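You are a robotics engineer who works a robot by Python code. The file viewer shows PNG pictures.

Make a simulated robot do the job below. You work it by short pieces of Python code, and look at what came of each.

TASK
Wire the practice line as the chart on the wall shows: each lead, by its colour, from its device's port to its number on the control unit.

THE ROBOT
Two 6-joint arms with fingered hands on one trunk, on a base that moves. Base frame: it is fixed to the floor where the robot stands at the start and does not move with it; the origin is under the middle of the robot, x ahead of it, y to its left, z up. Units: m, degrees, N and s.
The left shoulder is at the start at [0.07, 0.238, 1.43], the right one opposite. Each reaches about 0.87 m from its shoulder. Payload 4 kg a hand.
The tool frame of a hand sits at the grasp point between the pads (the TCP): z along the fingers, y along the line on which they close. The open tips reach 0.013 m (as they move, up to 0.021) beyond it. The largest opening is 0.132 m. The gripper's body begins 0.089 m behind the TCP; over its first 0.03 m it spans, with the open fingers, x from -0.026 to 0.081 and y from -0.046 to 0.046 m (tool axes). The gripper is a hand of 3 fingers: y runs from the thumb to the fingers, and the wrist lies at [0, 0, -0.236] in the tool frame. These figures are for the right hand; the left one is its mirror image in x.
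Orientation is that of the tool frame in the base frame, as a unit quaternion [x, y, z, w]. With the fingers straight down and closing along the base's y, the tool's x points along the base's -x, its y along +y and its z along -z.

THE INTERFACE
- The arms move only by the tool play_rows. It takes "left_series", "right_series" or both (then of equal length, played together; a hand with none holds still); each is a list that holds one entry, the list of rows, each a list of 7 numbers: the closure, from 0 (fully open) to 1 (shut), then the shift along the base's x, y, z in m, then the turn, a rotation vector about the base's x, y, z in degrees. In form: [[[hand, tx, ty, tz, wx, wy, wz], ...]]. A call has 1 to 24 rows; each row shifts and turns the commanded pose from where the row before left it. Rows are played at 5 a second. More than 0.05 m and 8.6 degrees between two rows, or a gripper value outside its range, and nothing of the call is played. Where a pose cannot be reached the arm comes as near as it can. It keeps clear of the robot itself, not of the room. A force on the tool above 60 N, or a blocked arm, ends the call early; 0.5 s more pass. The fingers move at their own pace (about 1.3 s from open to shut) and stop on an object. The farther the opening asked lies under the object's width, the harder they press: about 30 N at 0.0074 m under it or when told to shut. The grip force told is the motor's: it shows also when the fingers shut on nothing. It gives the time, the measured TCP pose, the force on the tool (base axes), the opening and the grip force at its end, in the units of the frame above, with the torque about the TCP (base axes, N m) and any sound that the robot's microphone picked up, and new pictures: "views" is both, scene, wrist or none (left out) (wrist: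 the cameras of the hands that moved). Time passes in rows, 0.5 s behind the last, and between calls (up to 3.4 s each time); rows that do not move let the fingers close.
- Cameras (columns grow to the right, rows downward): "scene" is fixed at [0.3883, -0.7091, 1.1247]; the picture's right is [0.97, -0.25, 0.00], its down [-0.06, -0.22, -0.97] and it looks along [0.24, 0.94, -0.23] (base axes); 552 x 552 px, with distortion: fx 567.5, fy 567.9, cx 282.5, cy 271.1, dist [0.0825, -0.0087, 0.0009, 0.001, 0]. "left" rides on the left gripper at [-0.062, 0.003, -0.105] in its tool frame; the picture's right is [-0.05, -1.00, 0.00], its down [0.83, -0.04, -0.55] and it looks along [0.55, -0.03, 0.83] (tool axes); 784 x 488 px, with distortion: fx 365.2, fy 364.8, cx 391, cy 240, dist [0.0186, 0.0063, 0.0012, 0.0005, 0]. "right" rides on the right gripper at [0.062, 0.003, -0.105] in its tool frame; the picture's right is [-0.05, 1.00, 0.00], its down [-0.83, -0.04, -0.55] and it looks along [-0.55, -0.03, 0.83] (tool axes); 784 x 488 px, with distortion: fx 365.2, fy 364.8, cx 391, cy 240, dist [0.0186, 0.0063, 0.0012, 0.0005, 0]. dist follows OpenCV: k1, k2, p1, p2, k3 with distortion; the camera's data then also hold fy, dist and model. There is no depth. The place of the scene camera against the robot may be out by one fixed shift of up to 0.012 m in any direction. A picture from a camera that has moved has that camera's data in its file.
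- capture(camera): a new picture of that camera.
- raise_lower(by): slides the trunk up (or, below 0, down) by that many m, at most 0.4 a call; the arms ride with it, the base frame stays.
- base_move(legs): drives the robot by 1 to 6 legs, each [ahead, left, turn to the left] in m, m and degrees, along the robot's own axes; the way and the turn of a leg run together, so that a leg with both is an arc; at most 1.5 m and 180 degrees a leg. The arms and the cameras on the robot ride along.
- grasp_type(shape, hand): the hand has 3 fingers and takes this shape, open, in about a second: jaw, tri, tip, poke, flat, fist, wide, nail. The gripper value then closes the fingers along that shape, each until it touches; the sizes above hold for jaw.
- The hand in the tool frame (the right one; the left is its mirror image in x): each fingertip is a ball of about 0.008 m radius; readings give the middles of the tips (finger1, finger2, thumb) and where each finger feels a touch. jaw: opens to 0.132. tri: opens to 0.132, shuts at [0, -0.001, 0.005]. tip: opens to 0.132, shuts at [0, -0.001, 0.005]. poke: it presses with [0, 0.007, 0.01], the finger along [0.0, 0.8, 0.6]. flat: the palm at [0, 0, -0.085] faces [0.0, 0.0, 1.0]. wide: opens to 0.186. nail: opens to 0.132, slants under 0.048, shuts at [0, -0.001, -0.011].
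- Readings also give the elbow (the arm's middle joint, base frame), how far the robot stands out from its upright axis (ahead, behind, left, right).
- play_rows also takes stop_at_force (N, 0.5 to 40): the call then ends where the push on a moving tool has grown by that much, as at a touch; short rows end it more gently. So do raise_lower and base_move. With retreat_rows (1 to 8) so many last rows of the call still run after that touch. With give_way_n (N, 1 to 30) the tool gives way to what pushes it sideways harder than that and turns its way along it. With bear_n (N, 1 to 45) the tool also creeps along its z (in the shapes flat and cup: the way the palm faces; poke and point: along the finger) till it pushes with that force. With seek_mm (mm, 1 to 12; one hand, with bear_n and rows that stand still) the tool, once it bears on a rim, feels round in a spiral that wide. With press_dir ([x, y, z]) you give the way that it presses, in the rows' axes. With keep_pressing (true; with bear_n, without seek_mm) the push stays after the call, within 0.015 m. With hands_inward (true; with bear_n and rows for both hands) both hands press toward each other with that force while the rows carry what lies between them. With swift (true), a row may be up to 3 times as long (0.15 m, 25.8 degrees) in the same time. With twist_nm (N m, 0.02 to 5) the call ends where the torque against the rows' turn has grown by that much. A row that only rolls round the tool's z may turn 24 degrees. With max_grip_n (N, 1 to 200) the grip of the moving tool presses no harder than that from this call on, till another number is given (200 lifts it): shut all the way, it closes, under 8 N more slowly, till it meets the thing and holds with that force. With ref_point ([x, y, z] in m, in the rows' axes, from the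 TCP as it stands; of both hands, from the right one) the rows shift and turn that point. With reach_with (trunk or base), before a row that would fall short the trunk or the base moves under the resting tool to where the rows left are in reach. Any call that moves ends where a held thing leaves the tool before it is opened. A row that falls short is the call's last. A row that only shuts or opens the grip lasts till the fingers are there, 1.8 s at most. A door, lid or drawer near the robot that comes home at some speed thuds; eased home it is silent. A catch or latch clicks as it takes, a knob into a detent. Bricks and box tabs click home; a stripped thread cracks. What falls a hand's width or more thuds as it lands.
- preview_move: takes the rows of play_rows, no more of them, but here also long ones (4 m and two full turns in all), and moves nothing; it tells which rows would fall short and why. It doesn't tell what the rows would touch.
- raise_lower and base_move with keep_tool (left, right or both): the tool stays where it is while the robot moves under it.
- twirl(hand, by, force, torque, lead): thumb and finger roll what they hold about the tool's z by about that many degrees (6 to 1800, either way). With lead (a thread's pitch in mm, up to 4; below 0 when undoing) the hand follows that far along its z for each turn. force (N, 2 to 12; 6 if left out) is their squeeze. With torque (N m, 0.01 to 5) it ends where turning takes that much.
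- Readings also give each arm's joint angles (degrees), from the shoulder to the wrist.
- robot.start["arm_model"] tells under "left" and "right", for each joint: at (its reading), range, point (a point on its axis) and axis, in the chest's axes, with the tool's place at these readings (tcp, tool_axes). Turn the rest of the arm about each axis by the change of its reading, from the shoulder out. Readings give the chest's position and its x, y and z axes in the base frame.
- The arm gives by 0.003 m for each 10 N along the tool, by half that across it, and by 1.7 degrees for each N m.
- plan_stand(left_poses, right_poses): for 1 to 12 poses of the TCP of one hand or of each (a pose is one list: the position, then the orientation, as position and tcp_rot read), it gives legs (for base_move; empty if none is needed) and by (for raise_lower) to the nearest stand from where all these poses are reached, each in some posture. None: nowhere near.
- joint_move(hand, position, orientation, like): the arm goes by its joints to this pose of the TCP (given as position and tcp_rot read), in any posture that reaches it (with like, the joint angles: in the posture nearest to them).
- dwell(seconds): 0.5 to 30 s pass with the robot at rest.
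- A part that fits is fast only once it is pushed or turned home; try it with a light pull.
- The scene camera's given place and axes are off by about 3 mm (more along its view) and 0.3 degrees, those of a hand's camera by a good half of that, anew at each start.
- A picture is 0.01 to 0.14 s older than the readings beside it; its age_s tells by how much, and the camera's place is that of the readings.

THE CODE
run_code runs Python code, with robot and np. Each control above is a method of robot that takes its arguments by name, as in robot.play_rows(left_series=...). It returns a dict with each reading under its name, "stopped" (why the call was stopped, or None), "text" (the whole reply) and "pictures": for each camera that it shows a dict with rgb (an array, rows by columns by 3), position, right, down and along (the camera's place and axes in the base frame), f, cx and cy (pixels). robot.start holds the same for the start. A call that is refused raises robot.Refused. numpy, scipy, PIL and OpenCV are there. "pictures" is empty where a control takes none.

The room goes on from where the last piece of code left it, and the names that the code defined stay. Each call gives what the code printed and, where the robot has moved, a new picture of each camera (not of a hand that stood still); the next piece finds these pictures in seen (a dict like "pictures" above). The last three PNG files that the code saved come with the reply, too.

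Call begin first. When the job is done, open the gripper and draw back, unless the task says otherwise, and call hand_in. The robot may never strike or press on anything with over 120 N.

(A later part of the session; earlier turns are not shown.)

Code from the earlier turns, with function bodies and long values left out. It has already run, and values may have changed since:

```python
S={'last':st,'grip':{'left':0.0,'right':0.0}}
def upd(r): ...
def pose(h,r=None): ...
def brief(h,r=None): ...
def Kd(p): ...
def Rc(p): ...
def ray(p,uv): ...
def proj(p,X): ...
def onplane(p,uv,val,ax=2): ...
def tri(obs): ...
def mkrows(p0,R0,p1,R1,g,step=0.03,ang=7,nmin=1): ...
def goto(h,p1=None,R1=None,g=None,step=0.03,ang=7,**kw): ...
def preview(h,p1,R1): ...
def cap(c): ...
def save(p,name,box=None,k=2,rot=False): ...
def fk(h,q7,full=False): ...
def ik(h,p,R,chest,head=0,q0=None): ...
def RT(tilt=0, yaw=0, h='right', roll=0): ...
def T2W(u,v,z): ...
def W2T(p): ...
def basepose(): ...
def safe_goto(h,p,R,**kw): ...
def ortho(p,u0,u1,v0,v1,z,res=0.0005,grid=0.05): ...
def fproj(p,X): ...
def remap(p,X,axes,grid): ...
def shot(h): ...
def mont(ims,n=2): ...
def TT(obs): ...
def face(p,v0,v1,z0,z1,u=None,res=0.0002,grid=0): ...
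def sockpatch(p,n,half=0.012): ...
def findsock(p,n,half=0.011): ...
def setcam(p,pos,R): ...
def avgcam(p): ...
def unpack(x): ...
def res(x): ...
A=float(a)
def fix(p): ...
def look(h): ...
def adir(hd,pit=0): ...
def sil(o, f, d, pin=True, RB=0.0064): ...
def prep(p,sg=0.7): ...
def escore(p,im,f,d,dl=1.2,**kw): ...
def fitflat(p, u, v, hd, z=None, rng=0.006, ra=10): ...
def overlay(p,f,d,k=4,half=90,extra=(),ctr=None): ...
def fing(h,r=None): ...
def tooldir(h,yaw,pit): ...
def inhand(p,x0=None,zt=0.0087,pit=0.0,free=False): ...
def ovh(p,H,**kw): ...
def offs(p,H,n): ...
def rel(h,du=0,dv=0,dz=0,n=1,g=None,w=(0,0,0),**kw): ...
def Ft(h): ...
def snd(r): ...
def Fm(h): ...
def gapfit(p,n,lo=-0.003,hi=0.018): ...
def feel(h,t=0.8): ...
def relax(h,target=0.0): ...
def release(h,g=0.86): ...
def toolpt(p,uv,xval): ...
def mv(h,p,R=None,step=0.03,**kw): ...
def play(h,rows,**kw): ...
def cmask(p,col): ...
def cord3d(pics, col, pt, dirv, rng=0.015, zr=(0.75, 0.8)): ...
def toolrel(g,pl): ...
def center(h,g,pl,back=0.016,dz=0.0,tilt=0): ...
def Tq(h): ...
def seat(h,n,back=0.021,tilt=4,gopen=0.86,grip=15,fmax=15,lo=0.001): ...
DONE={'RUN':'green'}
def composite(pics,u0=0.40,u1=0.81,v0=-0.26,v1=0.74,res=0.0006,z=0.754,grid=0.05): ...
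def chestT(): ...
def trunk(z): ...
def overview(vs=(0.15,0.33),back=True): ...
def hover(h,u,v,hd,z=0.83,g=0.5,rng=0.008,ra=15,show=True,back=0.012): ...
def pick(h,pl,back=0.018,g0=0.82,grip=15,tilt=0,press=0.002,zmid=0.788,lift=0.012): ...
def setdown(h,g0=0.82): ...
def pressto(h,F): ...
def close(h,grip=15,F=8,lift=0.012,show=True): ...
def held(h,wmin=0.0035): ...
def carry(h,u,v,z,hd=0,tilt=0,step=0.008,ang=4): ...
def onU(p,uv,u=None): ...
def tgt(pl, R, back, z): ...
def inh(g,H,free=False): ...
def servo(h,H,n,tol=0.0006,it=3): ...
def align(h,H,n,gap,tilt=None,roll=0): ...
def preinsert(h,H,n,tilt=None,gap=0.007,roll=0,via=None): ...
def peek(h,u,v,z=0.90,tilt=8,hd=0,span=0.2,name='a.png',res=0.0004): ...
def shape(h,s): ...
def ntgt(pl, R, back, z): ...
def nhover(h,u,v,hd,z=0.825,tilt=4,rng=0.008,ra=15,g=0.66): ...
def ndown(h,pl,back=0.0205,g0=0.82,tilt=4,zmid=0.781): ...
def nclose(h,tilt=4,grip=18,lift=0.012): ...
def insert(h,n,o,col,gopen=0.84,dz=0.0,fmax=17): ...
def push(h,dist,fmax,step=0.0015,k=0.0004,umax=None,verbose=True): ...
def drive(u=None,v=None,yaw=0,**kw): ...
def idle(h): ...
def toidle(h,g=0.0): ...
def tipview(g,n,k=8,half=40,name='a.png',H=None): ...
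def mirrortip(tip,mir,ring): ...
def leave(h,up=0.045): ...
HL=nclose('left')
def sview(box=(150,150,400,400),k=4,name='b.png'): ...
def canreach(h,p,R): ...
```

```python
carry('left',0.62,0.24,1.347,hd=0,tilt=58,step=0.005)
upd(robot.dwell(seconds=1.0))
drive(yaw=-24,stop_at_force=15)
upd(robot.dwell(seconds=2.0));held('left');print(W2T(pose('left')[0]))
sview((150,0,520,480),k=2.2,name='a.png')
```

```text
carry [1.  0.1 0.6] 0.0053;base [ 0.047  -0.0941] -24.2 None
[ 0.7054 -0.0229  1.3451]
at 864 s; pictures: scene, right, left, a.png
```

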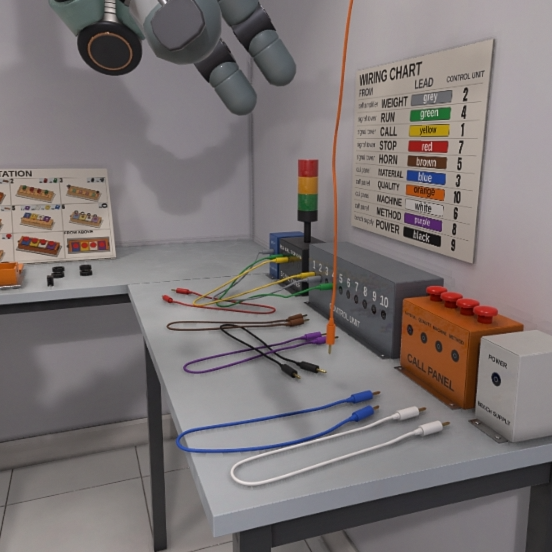

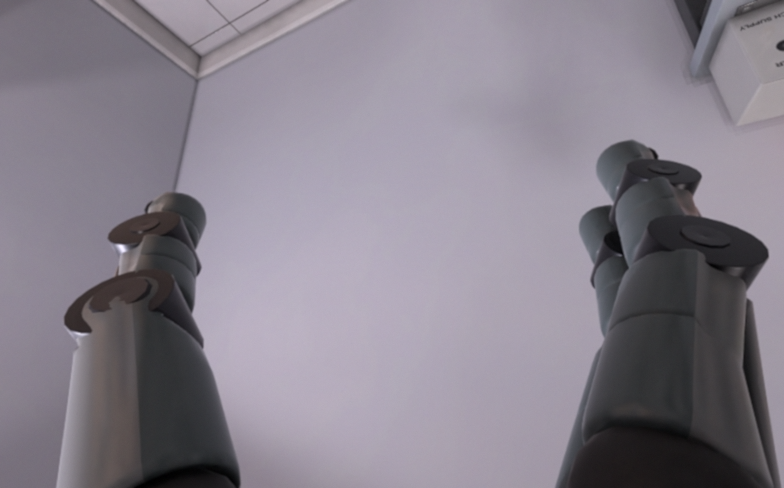

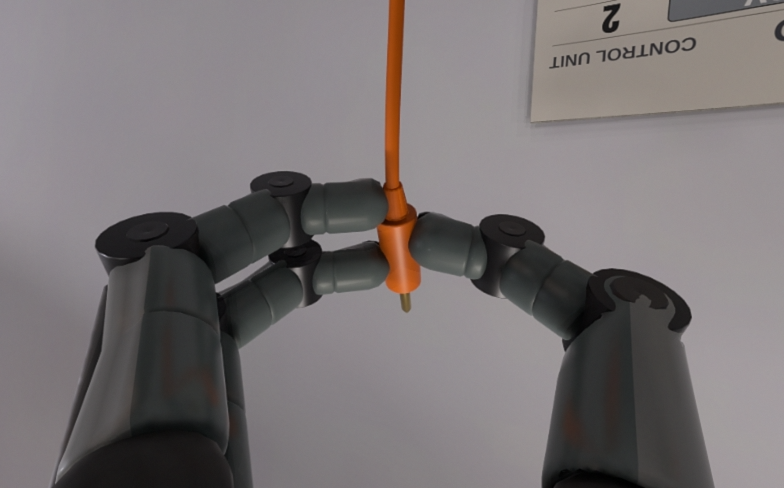

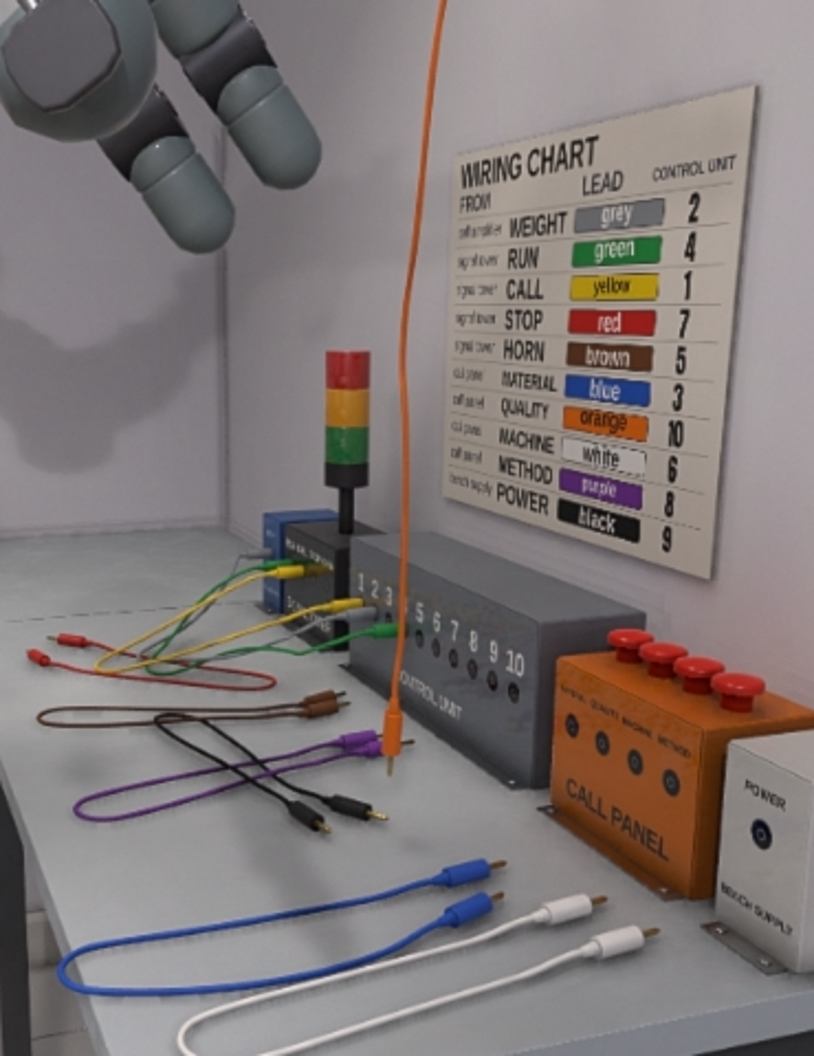

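```python
s=cap('scene')
o,v=ray(s,np.array([150+390/2.2,775/2.2]));o,v=W2T(o),W2T(v)
for vv in (-0.03,-0.01,0.01): print(np.round(o+v*(vv-o[1])/v[1],3))
for a in [(0.755,-0.04,1.335,50,-24),(0.755,-0.04,1.30,48,-24),(0.66,-0.04,1.25,42,-20),(0.60,-0.035,1.2,38,-15)]:
    print(a,canreach('left',T2W(*a[:3]),RT(a[3],A+a[4],'left')))
```

```text
[ 0.644 -0.03   0.818]
[ 0.653 -0.01   0.809]
[0.662 0.01  0.8  ]
(0.755, -0.04, 1.335, 50, -24) (True, 'every row is in reach\nleft fingertips at the last pose, as now bent (base frame): [[0.737, 0.03, 1.334], [0.752, 0.026, 1.353], [0.751, 0.05, 1.344]]')
(0.755, -0.04, 1.3, 48, -24) (True, 'every row is in reach\nleft fingertips at the last pose, as now bent (base frame): [[0.737, 0.03, 1.3], [0.752, 0.026, 1.318], [0.751, 0.05, 1.31]]')
(0.66, -0.04, 1.25, 42, -20) (True, 'every row is in reach\nleft fingertips at the last pose, as now bent (base frame): [[0.642, 0.02, 1.252], [0.66, 0.016, 1.268], [0.656, 0.04, 1.26]]')
(0.6, -0.035, 1.2, 38, -15) (True, 'every row is in reach\nleft fingertips at the last pose, as now bent (base frame): [[0.583, 0.017, 1.203], [0.602, 0.015, 1.217], [0.595, 0.038, 1.211]]')
at 865 s; pictures: scene
```

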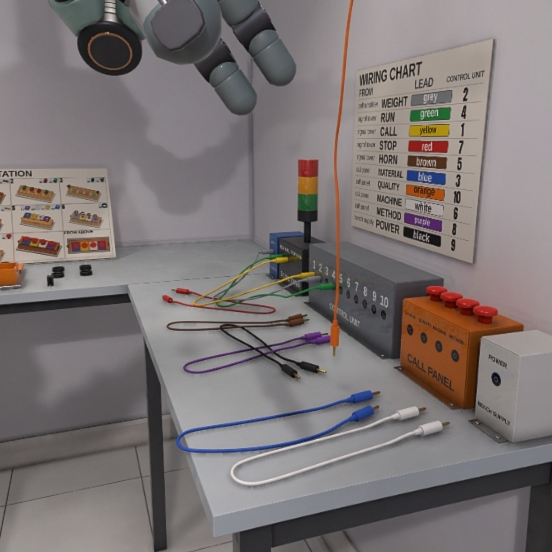

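```python
carry('left',0.765,-0.047,1.31,hd=-24,tilt=52,step=0.004)
upd(robot.dwell(seconds=2.0))
carry('left',0.765,-0.047,1.287,hd=-24,tilt=52,step=0.004)
upd(robot.dwell(seconds=0.5));s1=cap('scene')
carry('left',0.68,-0.045,1.255,hd=-20,tilt=46,step=0.006)
carry('left',0.61,-0.04,1.20,hd=-15,tilt=38,step=0.008)
s2=cap('scene')
save(np.hstack([s1['rgb'][150:480,200:450],s2['rgb'][150:480,200:450]]),'a.png',k=3)
```

```text
carry [-0.8  0.7 -0.5] 0.0054;  carry [-0.6  0.2 -0.2] 0.0054;  carry [0.1 0.8 0.9] 0.0054;  carry [-0.1  0.1  0.5] 0.0053;
at 882 s; pictures: scene, left, a.png
```

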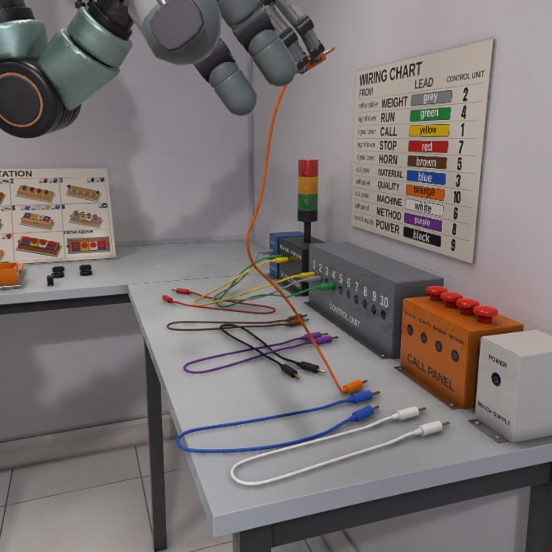

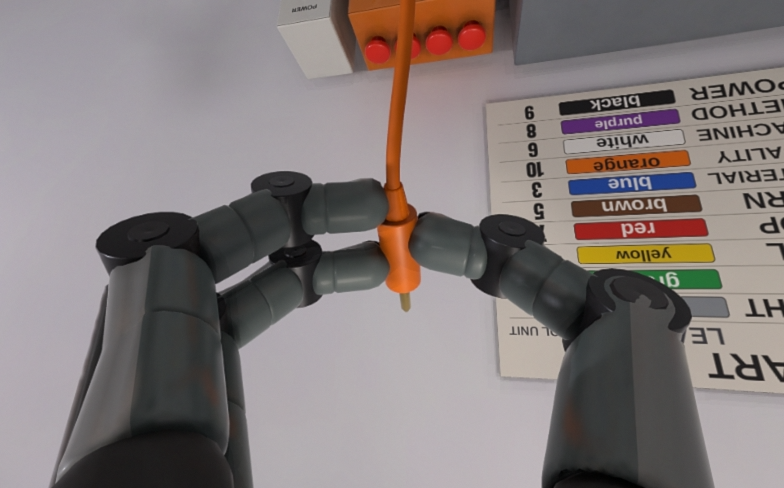

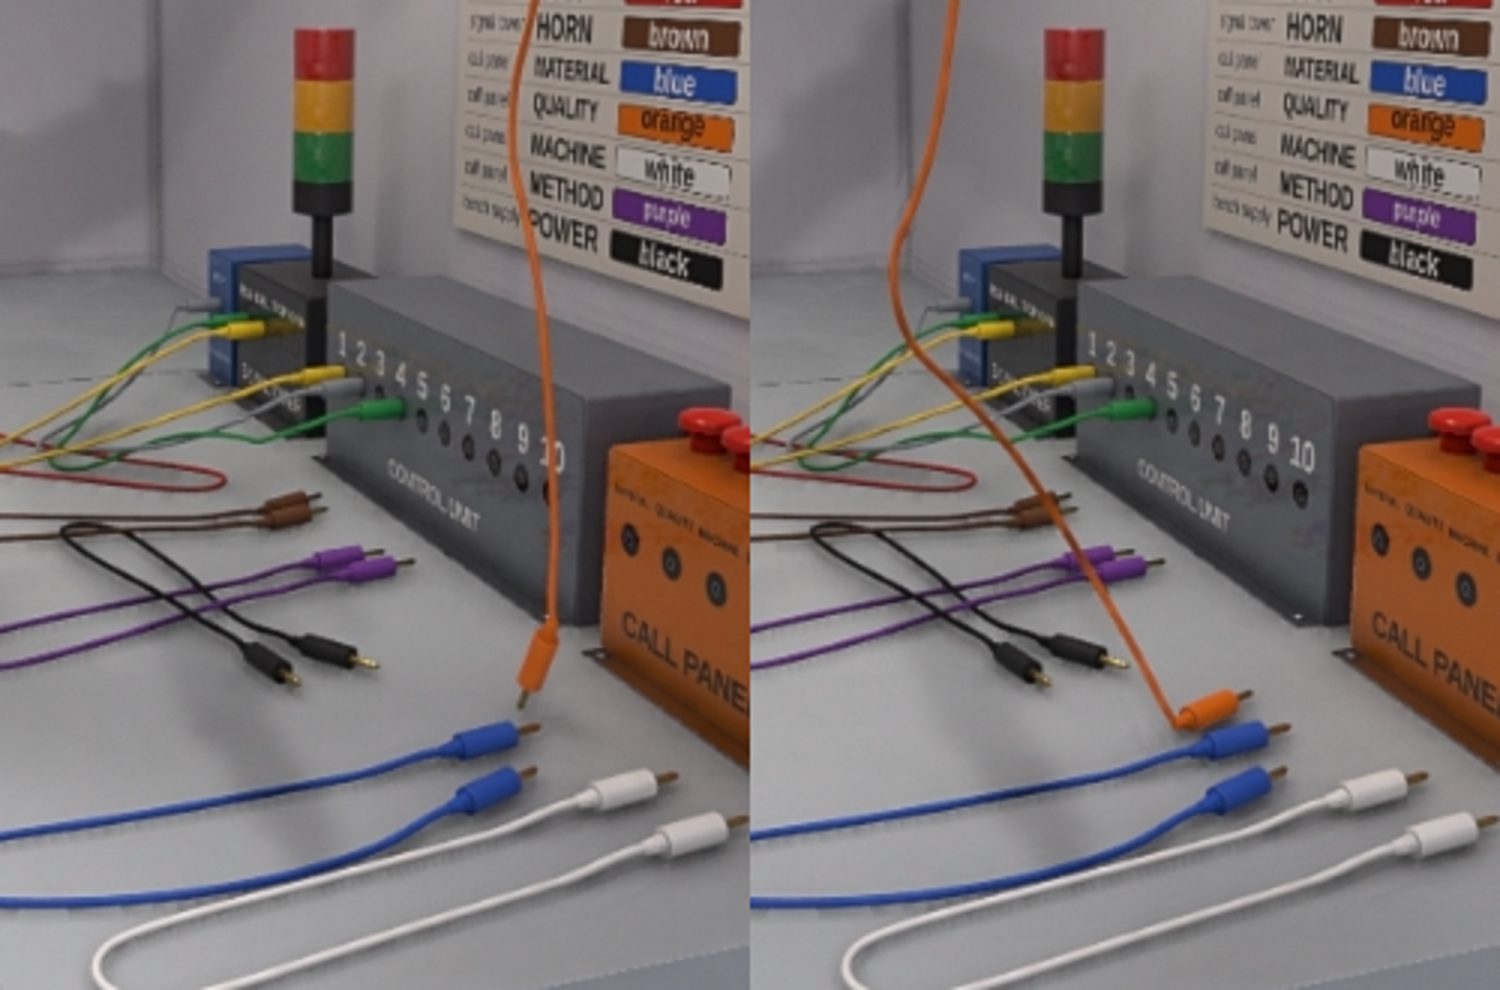

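```python
carry('left',0.585,-0.01,1.185,hd=-12,tilt=36,step=0.008)
r=upd(robot.raise_lower(by=-0.16,stop_at_force=15));print(r['stopped'],chestT());held('left')
carry('left',0.59,0.01,0.95,hd=-8,tilt=20,step=0.008)
sview((150,150,450,480),k=3,name='a.png')
```

```text
carry [-0.7  0.8 -0.3] 0.0053;None [ 0.0491 -0.0929  1.3199]
  carry [0.1 0.1 0.2] 0.0053;
at 903 s; pictures: scene, right, left, a.png
```

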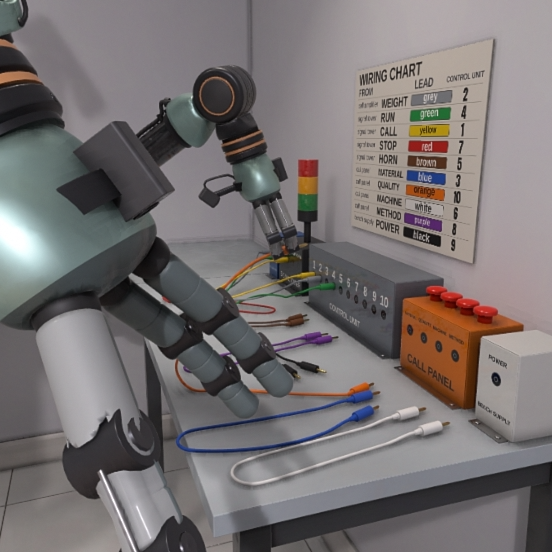

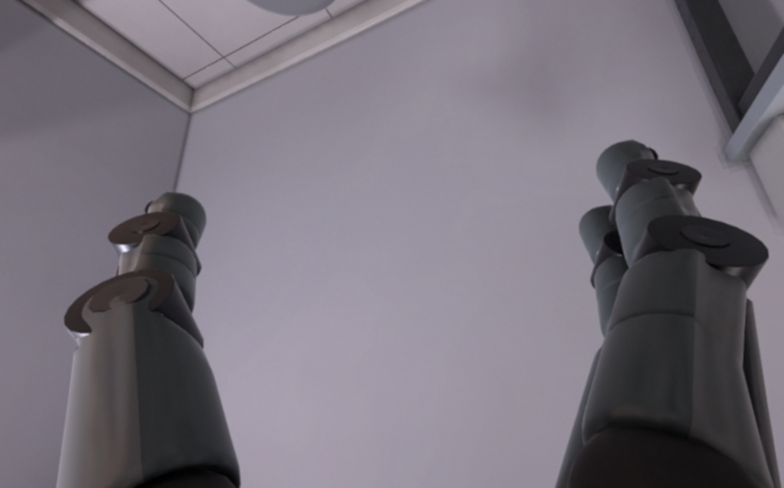

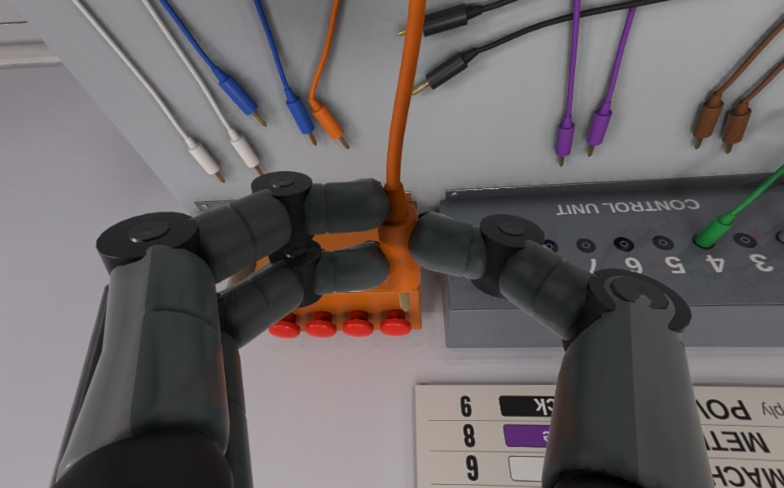

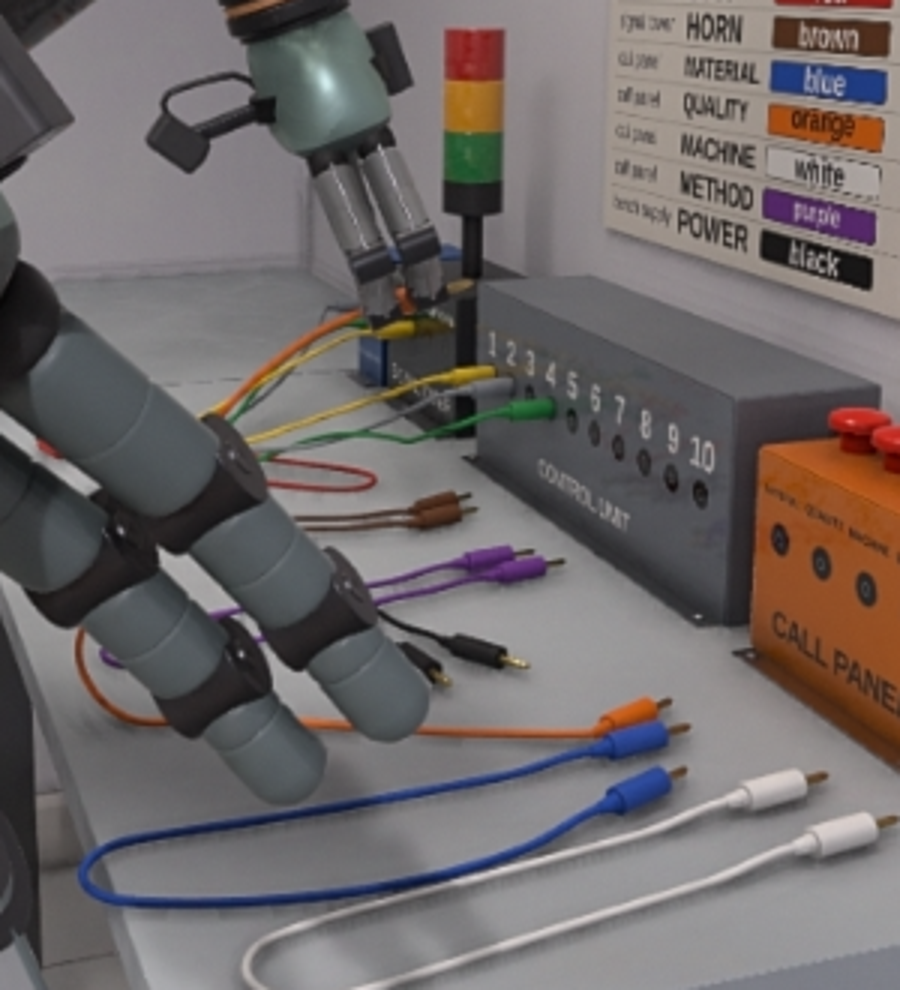

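```python
carry('left',0.66,0.075,0.88,hd=0,tilt=8,step=0.008)
drive(u=0.16,v=0.04,yaw=-24,keep_tool='left');held('left')
print(W2T(pose('left')[0]))
HL,o=preinsert('left',HL,'10',gap=0.007)
g=look('left');tipview(g,'10',H=HL,name='b.png');print(o)
```

```text
carry [-0.4  0.2 -0.3] 0.0053;base [0.1544 0.0458] -23.6 None
[0.6567 0.0708 0.8811]
socket-tip mm (u,v,z) [ 6.67 -0.06  1.68] ring [ 1.04 -0.07  0.8 ] yaw -0.2 pitch 0.1
socket-tip mm (u,v,z) [4.8  0.46 1.04] ring [0.99 0.01 0.79] yaw -0.2 pitch 0.2
socket-tip mm (u,v,z) [ 4.23 -0.05  0.18] ring [-0.36  0.24  0.78] yaw -0.4 pitch 0.2
[19.6943 -4.0605 -8.0471] 0.36 free [26.1786 -4.7741 -7.7882 -0.072   0.3698] 0.4 [-0.3 -0.  -0.1]
  w 0.0051 gf 12.4 tips [[-0.0114, 0.0096, -0.0113], [0.0112, 0.0095, -0.0108], [0.0003, -0.0128, -0.0123]] touch [[-0.0081, 0.005, -0.0067], [0.0088, 0.0035, -0.0071], [0.0009, -0.0072, -0.009]]
[ 0.0042 -0.      0.0002]
at 918 s; pictures: scene, right, left, a.png, b.png
```

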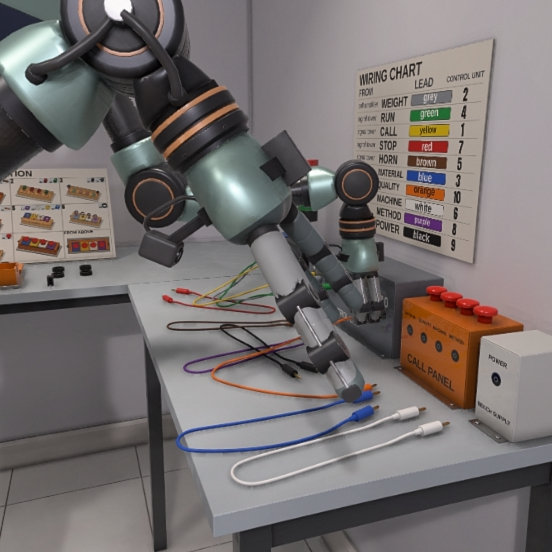

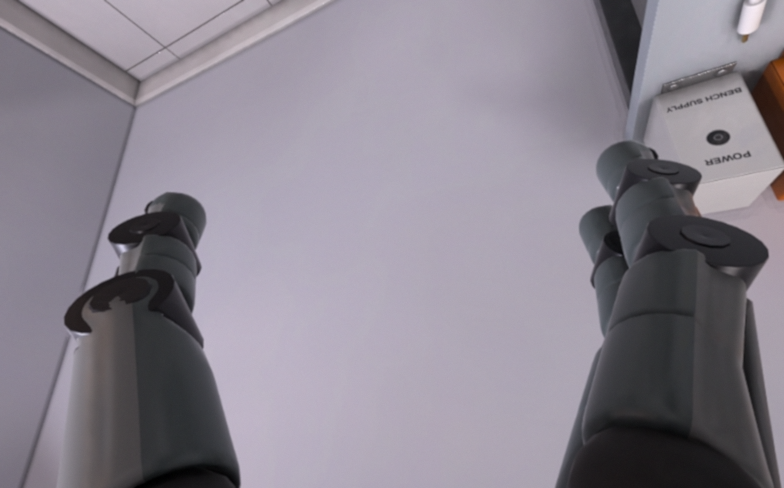

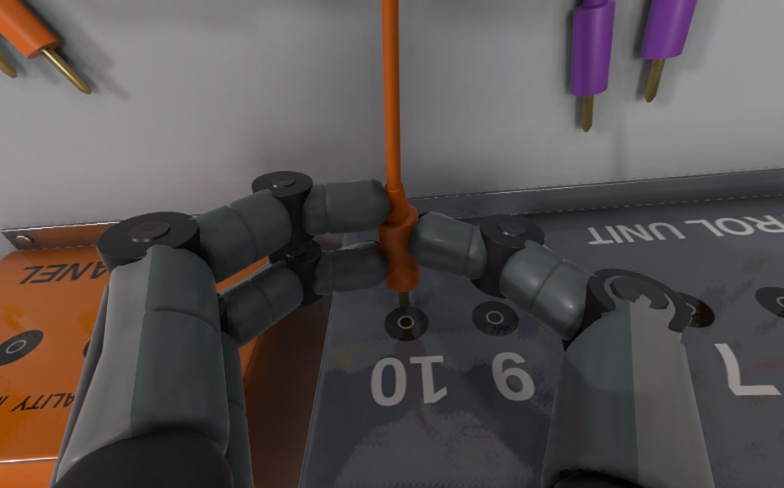

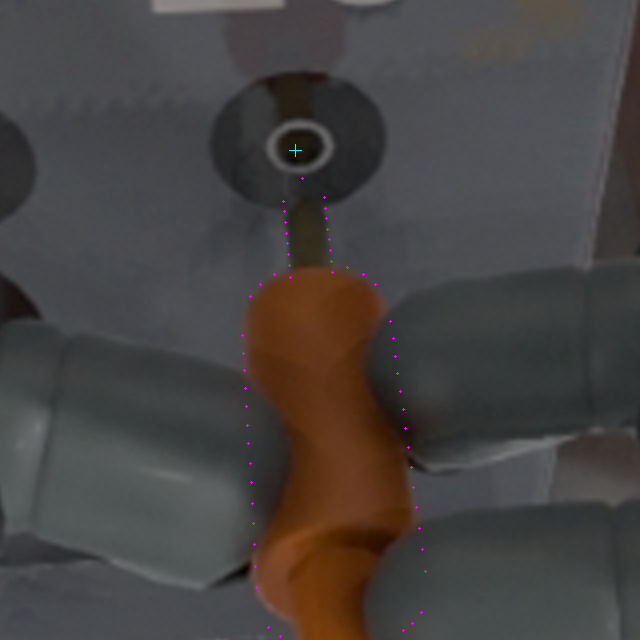

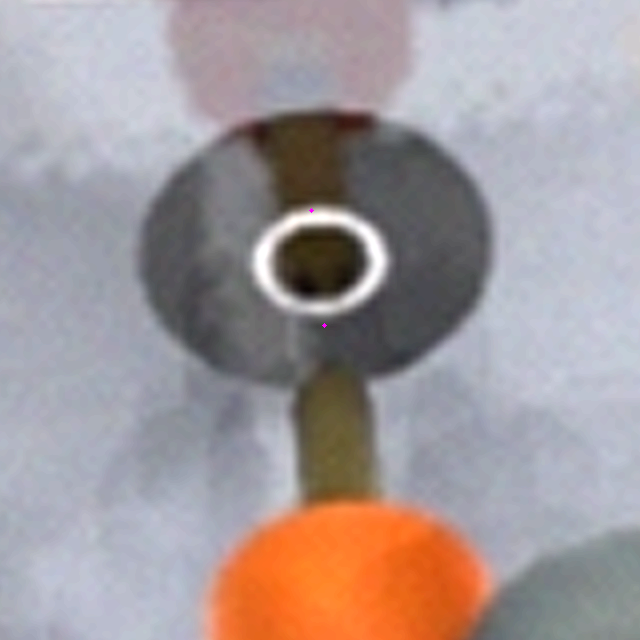

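```python
o2=mirrortip((333,358),(320,292),(320,261))
print(HL)
```

```text
socket-tip [2.47 0.22 3.96]
{'f': array([ 0.0197, -0.0041, -0.0076]), 'd': array([ 0.9877, -0.1396,  0.0698]), 'x': array([19.6943, -4.0605, -8.0471]), 'sc': np.float64(0.3589172968998067), 'zt': -0.009, 'pit': -4}
at 918 s; pictures: none, as the robot has not moved
```

```python
rel('left',du=-0.002,dv=0.0002,dz=0.0036,n=2);upd(robot.dwell(seconds=0.6))
HL['zt']=-0.0055
g=look('left');HL=inh(g,HL);print(HL['x'],HL['sc']);o=offs(g,HL,'10');tipview(g,'10',H=HL,name='b.png');save(ovh(g,HL,k=3),'a.png',k=1)
```

```text
[22.5618 -4.3533 -7.6328] 0.39203847043633805
socket-tip mm (u,v,z) [ 4.25 -0.25 -0.42] ring [0.37 0.35 0.81] yaw -0.8 pitch 0.2
at 920 s; pictures: scene, left, b.png, a.png
```

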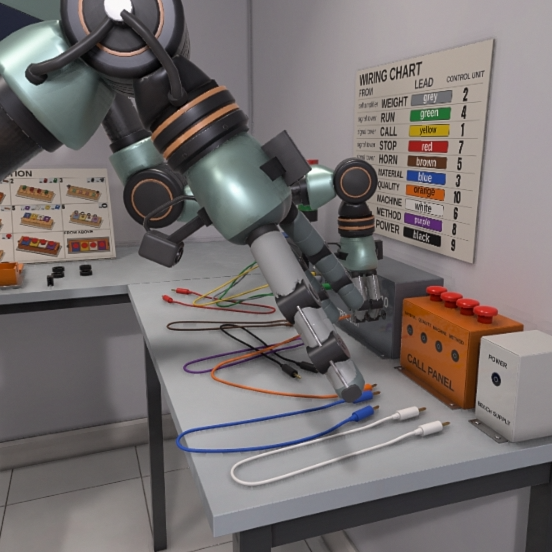

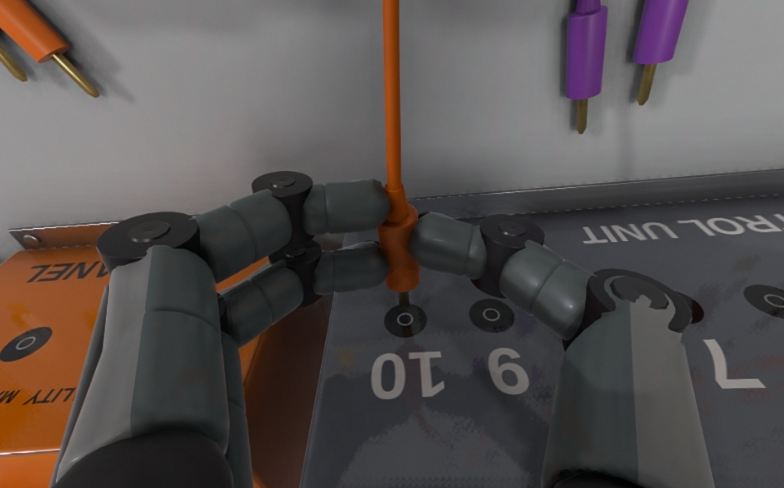

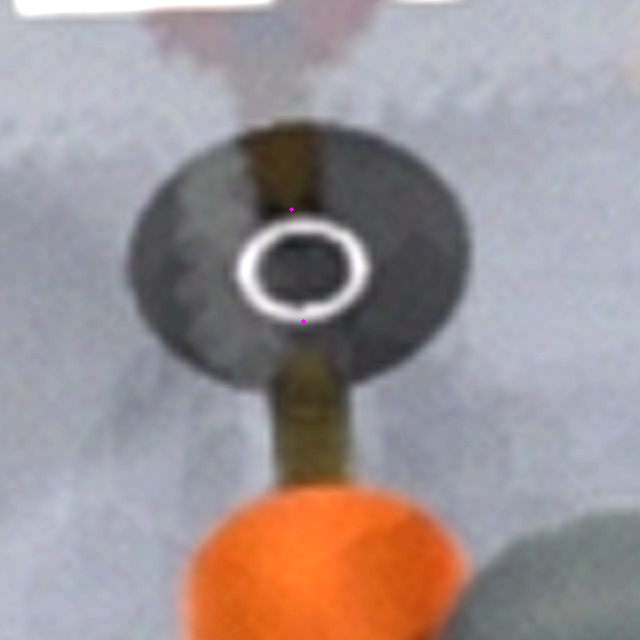

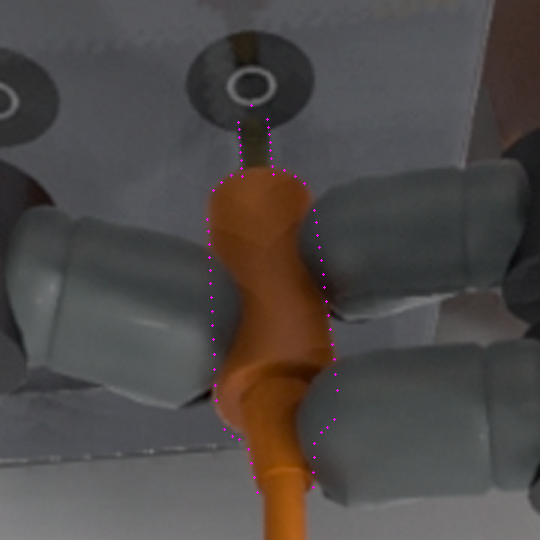

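```python
o=mirrortip((310,345),(291,218),(303,268))
ok=insert('left','10',o,'orange',gopen=0.85,dz=0.0006);print(ok,DONE)
```

```text
socket-tip [ 4.86 -0.15  0.77]
   754.7:-0,-0,-0 756.5:0,0,0 757.7:-0,-0,-0 758.7:0,0,-0 760.3:-1,0,0 761.2:-3,-0,-0 T [-0.   -0.03 -0.01]
HEARD snap
   761.5:-4,-0,-0 762.8:-5,-0,-0 763.7:-7,1,0 766.6:-6,0,-1 767.1:-8,1,-1 767.3:-7,-0,-0 767.9:-10,0,-0 768.0:-11,0,0 769.3:-12,0,-0 770.8:-14,0,-1 774.4:-9,0,0 774.5:-11,0,-1 776.8:-15,0,-0 T [-0.01 -0.16 -0.01]
final gap [-1.8464  0.7174  0.207 ] 0.5
True {'RUN': 'green', '4': 'green', '2': 'grey', 'WEIGHT': 'grey', 'CALL': 'yellow', '1': 'yellow', '10': 'orange'}
at 941 s; pictures: scene, left, a.png
```

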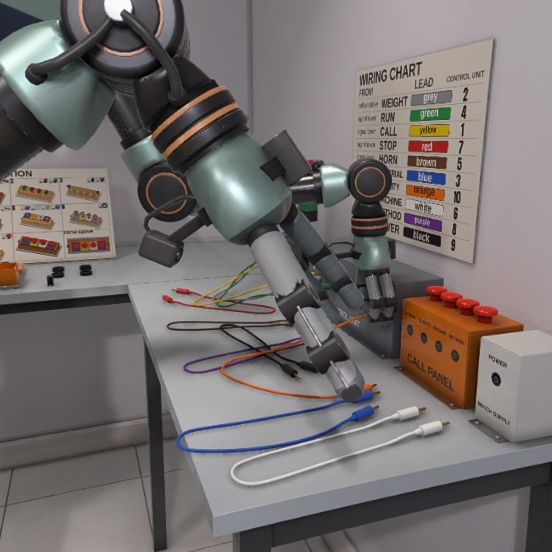

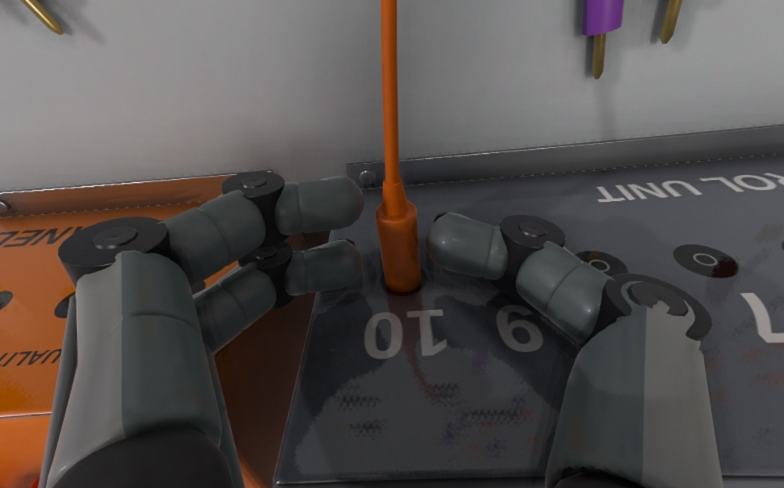

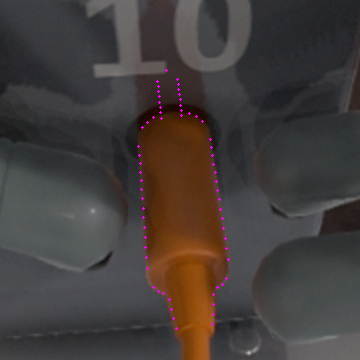

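```python
leave('left');rel('left',du=-0.06,dz=0.06,n=3)
drive(u=0.10,v=0.10,yaw=-24)
toidle('left');drive(u=0.08,v=0.12,yaw=0)
OV=overview((0.12,0.30));save(composite(OV),'b.png',k=1)
```

```text
base [0.1072 0.0934] -24.3 None
base [0.0771 0.1203] 0.3 None
base [0.079  0.2977] 0.3 None
at 961 s; pictures: scene, right, left, b.png
```

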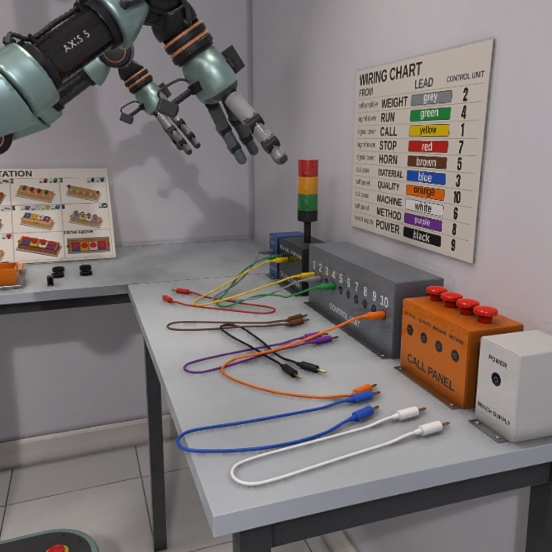

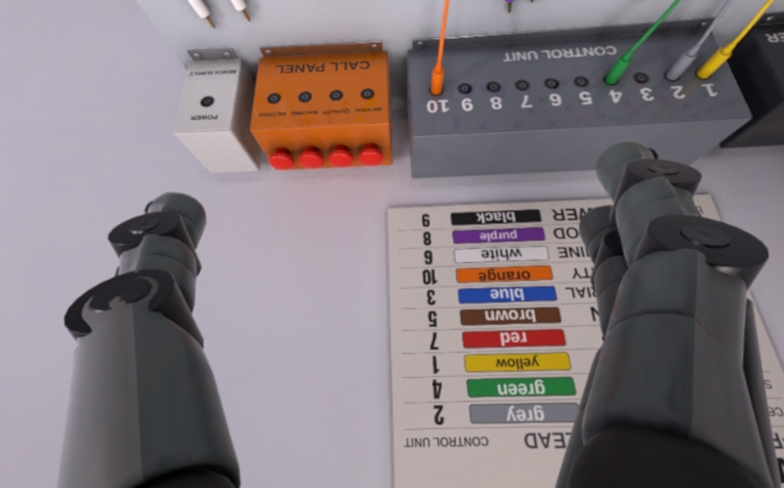

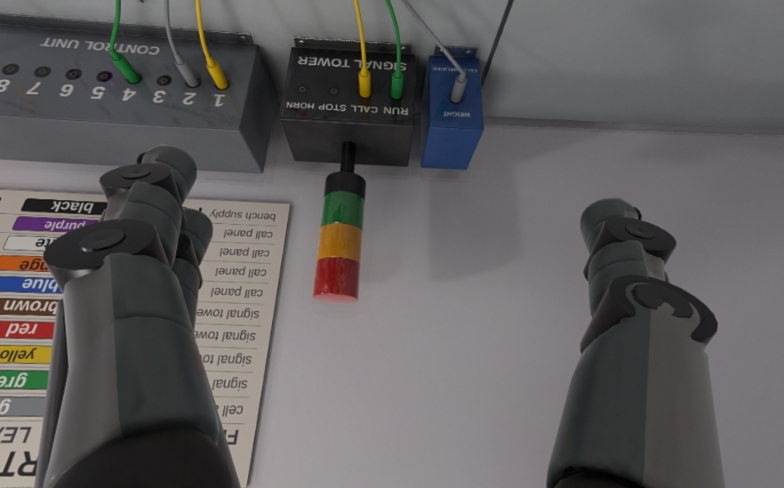

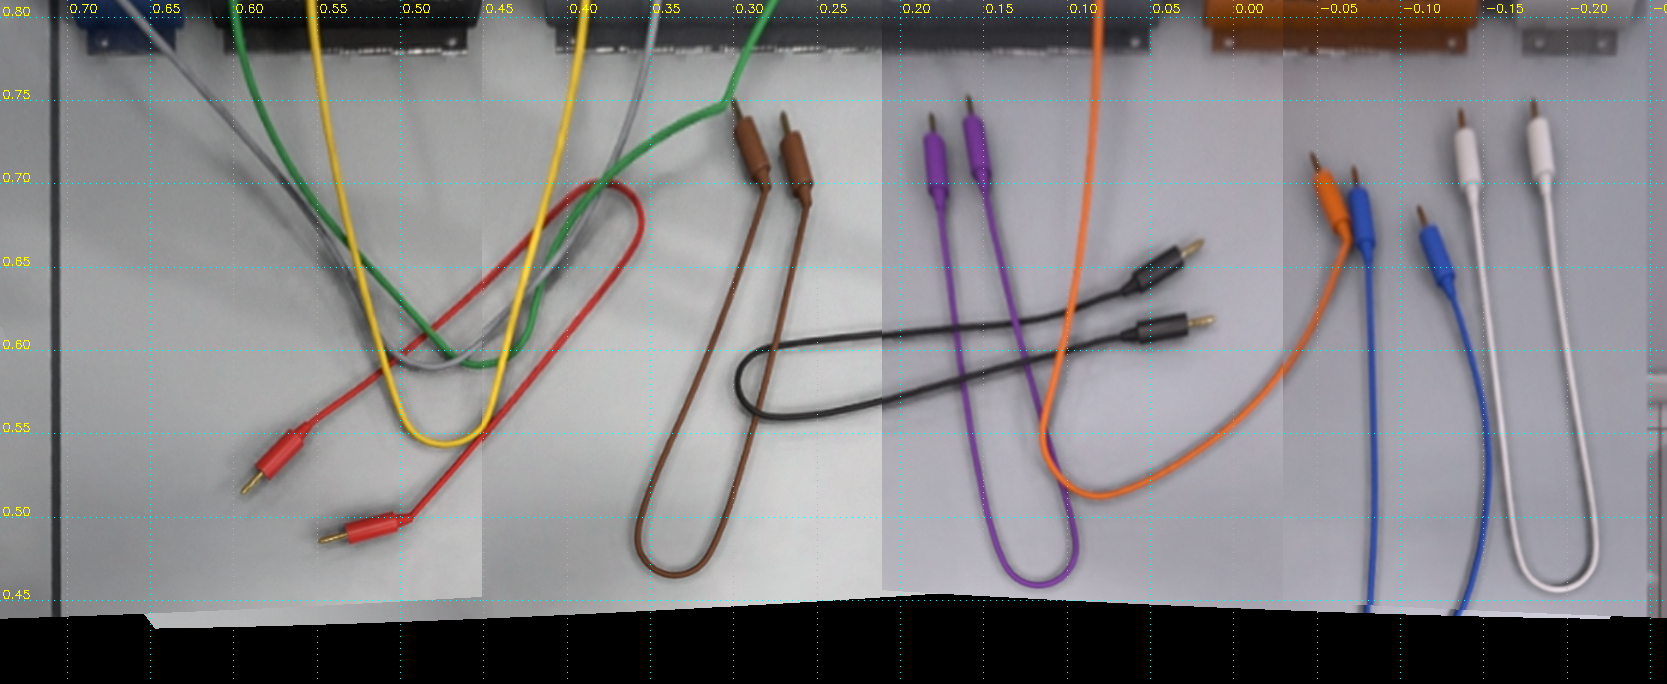

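```python
drive(u=0.17,v=0.085);trunk(1.32)
shape('left','jaw')
mv('left',T2W(0.70,0.285,0.865),RT(4,A+18,'left'),g=0.85);upd(robot.dwell(seconds=0.8))
g=look('left');fing('left')
plA=fitflat(g,0.72,0.29,20);plB=fitflat(g,0.712,0.262,17);print(np.round(plA,4),np.round(plB,4))
save(g,'a.png',k=2,rot=True)
sview((230,200,400,380),k=5)
for pt,d_ in (((0.735,0.29),-30),((0.71,0.305),-40),((0.685,0.345),-60),((0.66,0.385),-50)):
    print(cord3d([OV[0],OV[3],g],'green',pt,d_,rng=0.025,zr=(0.76,0.83)))
```

```text
base [0.1715 0.0867] 0.1 None
  w 0.0218 gf 0.0 tips [[-0.0121, 0.0174, 0.0052], [0.0126, 0.0178, 0.0044], [-0.0006, -0.0197, 0.0037]] touch None
[ 0.7168  0.2898 20.6394  0.3786] [ 0.7079  0.2636 15.0349  0.3815]
code46:16: RuntimeWarning: Mean of empty slice.
  return np.array([U[w].mean(),V[w].mean(),z_[w].mean()]),float(sc.max()),float(z_[w].std())
numpy/_core/_methods.py:144: RuntimeWarning: invalid value encountered in scalar divide
  ret = ret.dtype.type(ret / rcount)
numpy/_core/_methods.py:222: RuntimeWarning: Degrees of freedom <= 0 for slice
  ret = _var(a, axis=axis, dtype=dtype, out=out, ddof=ddof,
numpy/_core/_methods.py:180: RuntimeWarning: invalid value encountered in divide
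  arrmean = um.true_divide(arrmean, div, out=arrmean,
numpy/_core/_methods.py:214: RuntimeWarning: invalid value encountered in scalar divide
  ret = ret.dtype.type(ret / rcount)
(array([nan, nan, nan]), 0.0, nan)
(array([nan, nan, nan]), 0.0, nan)
(array([nan, nan, nan]), 0.0, nan)
(array([nan, nan, nan]), 0.0, nan)
at 969 s; pictures: scene, right, left, a.png, b.png
```

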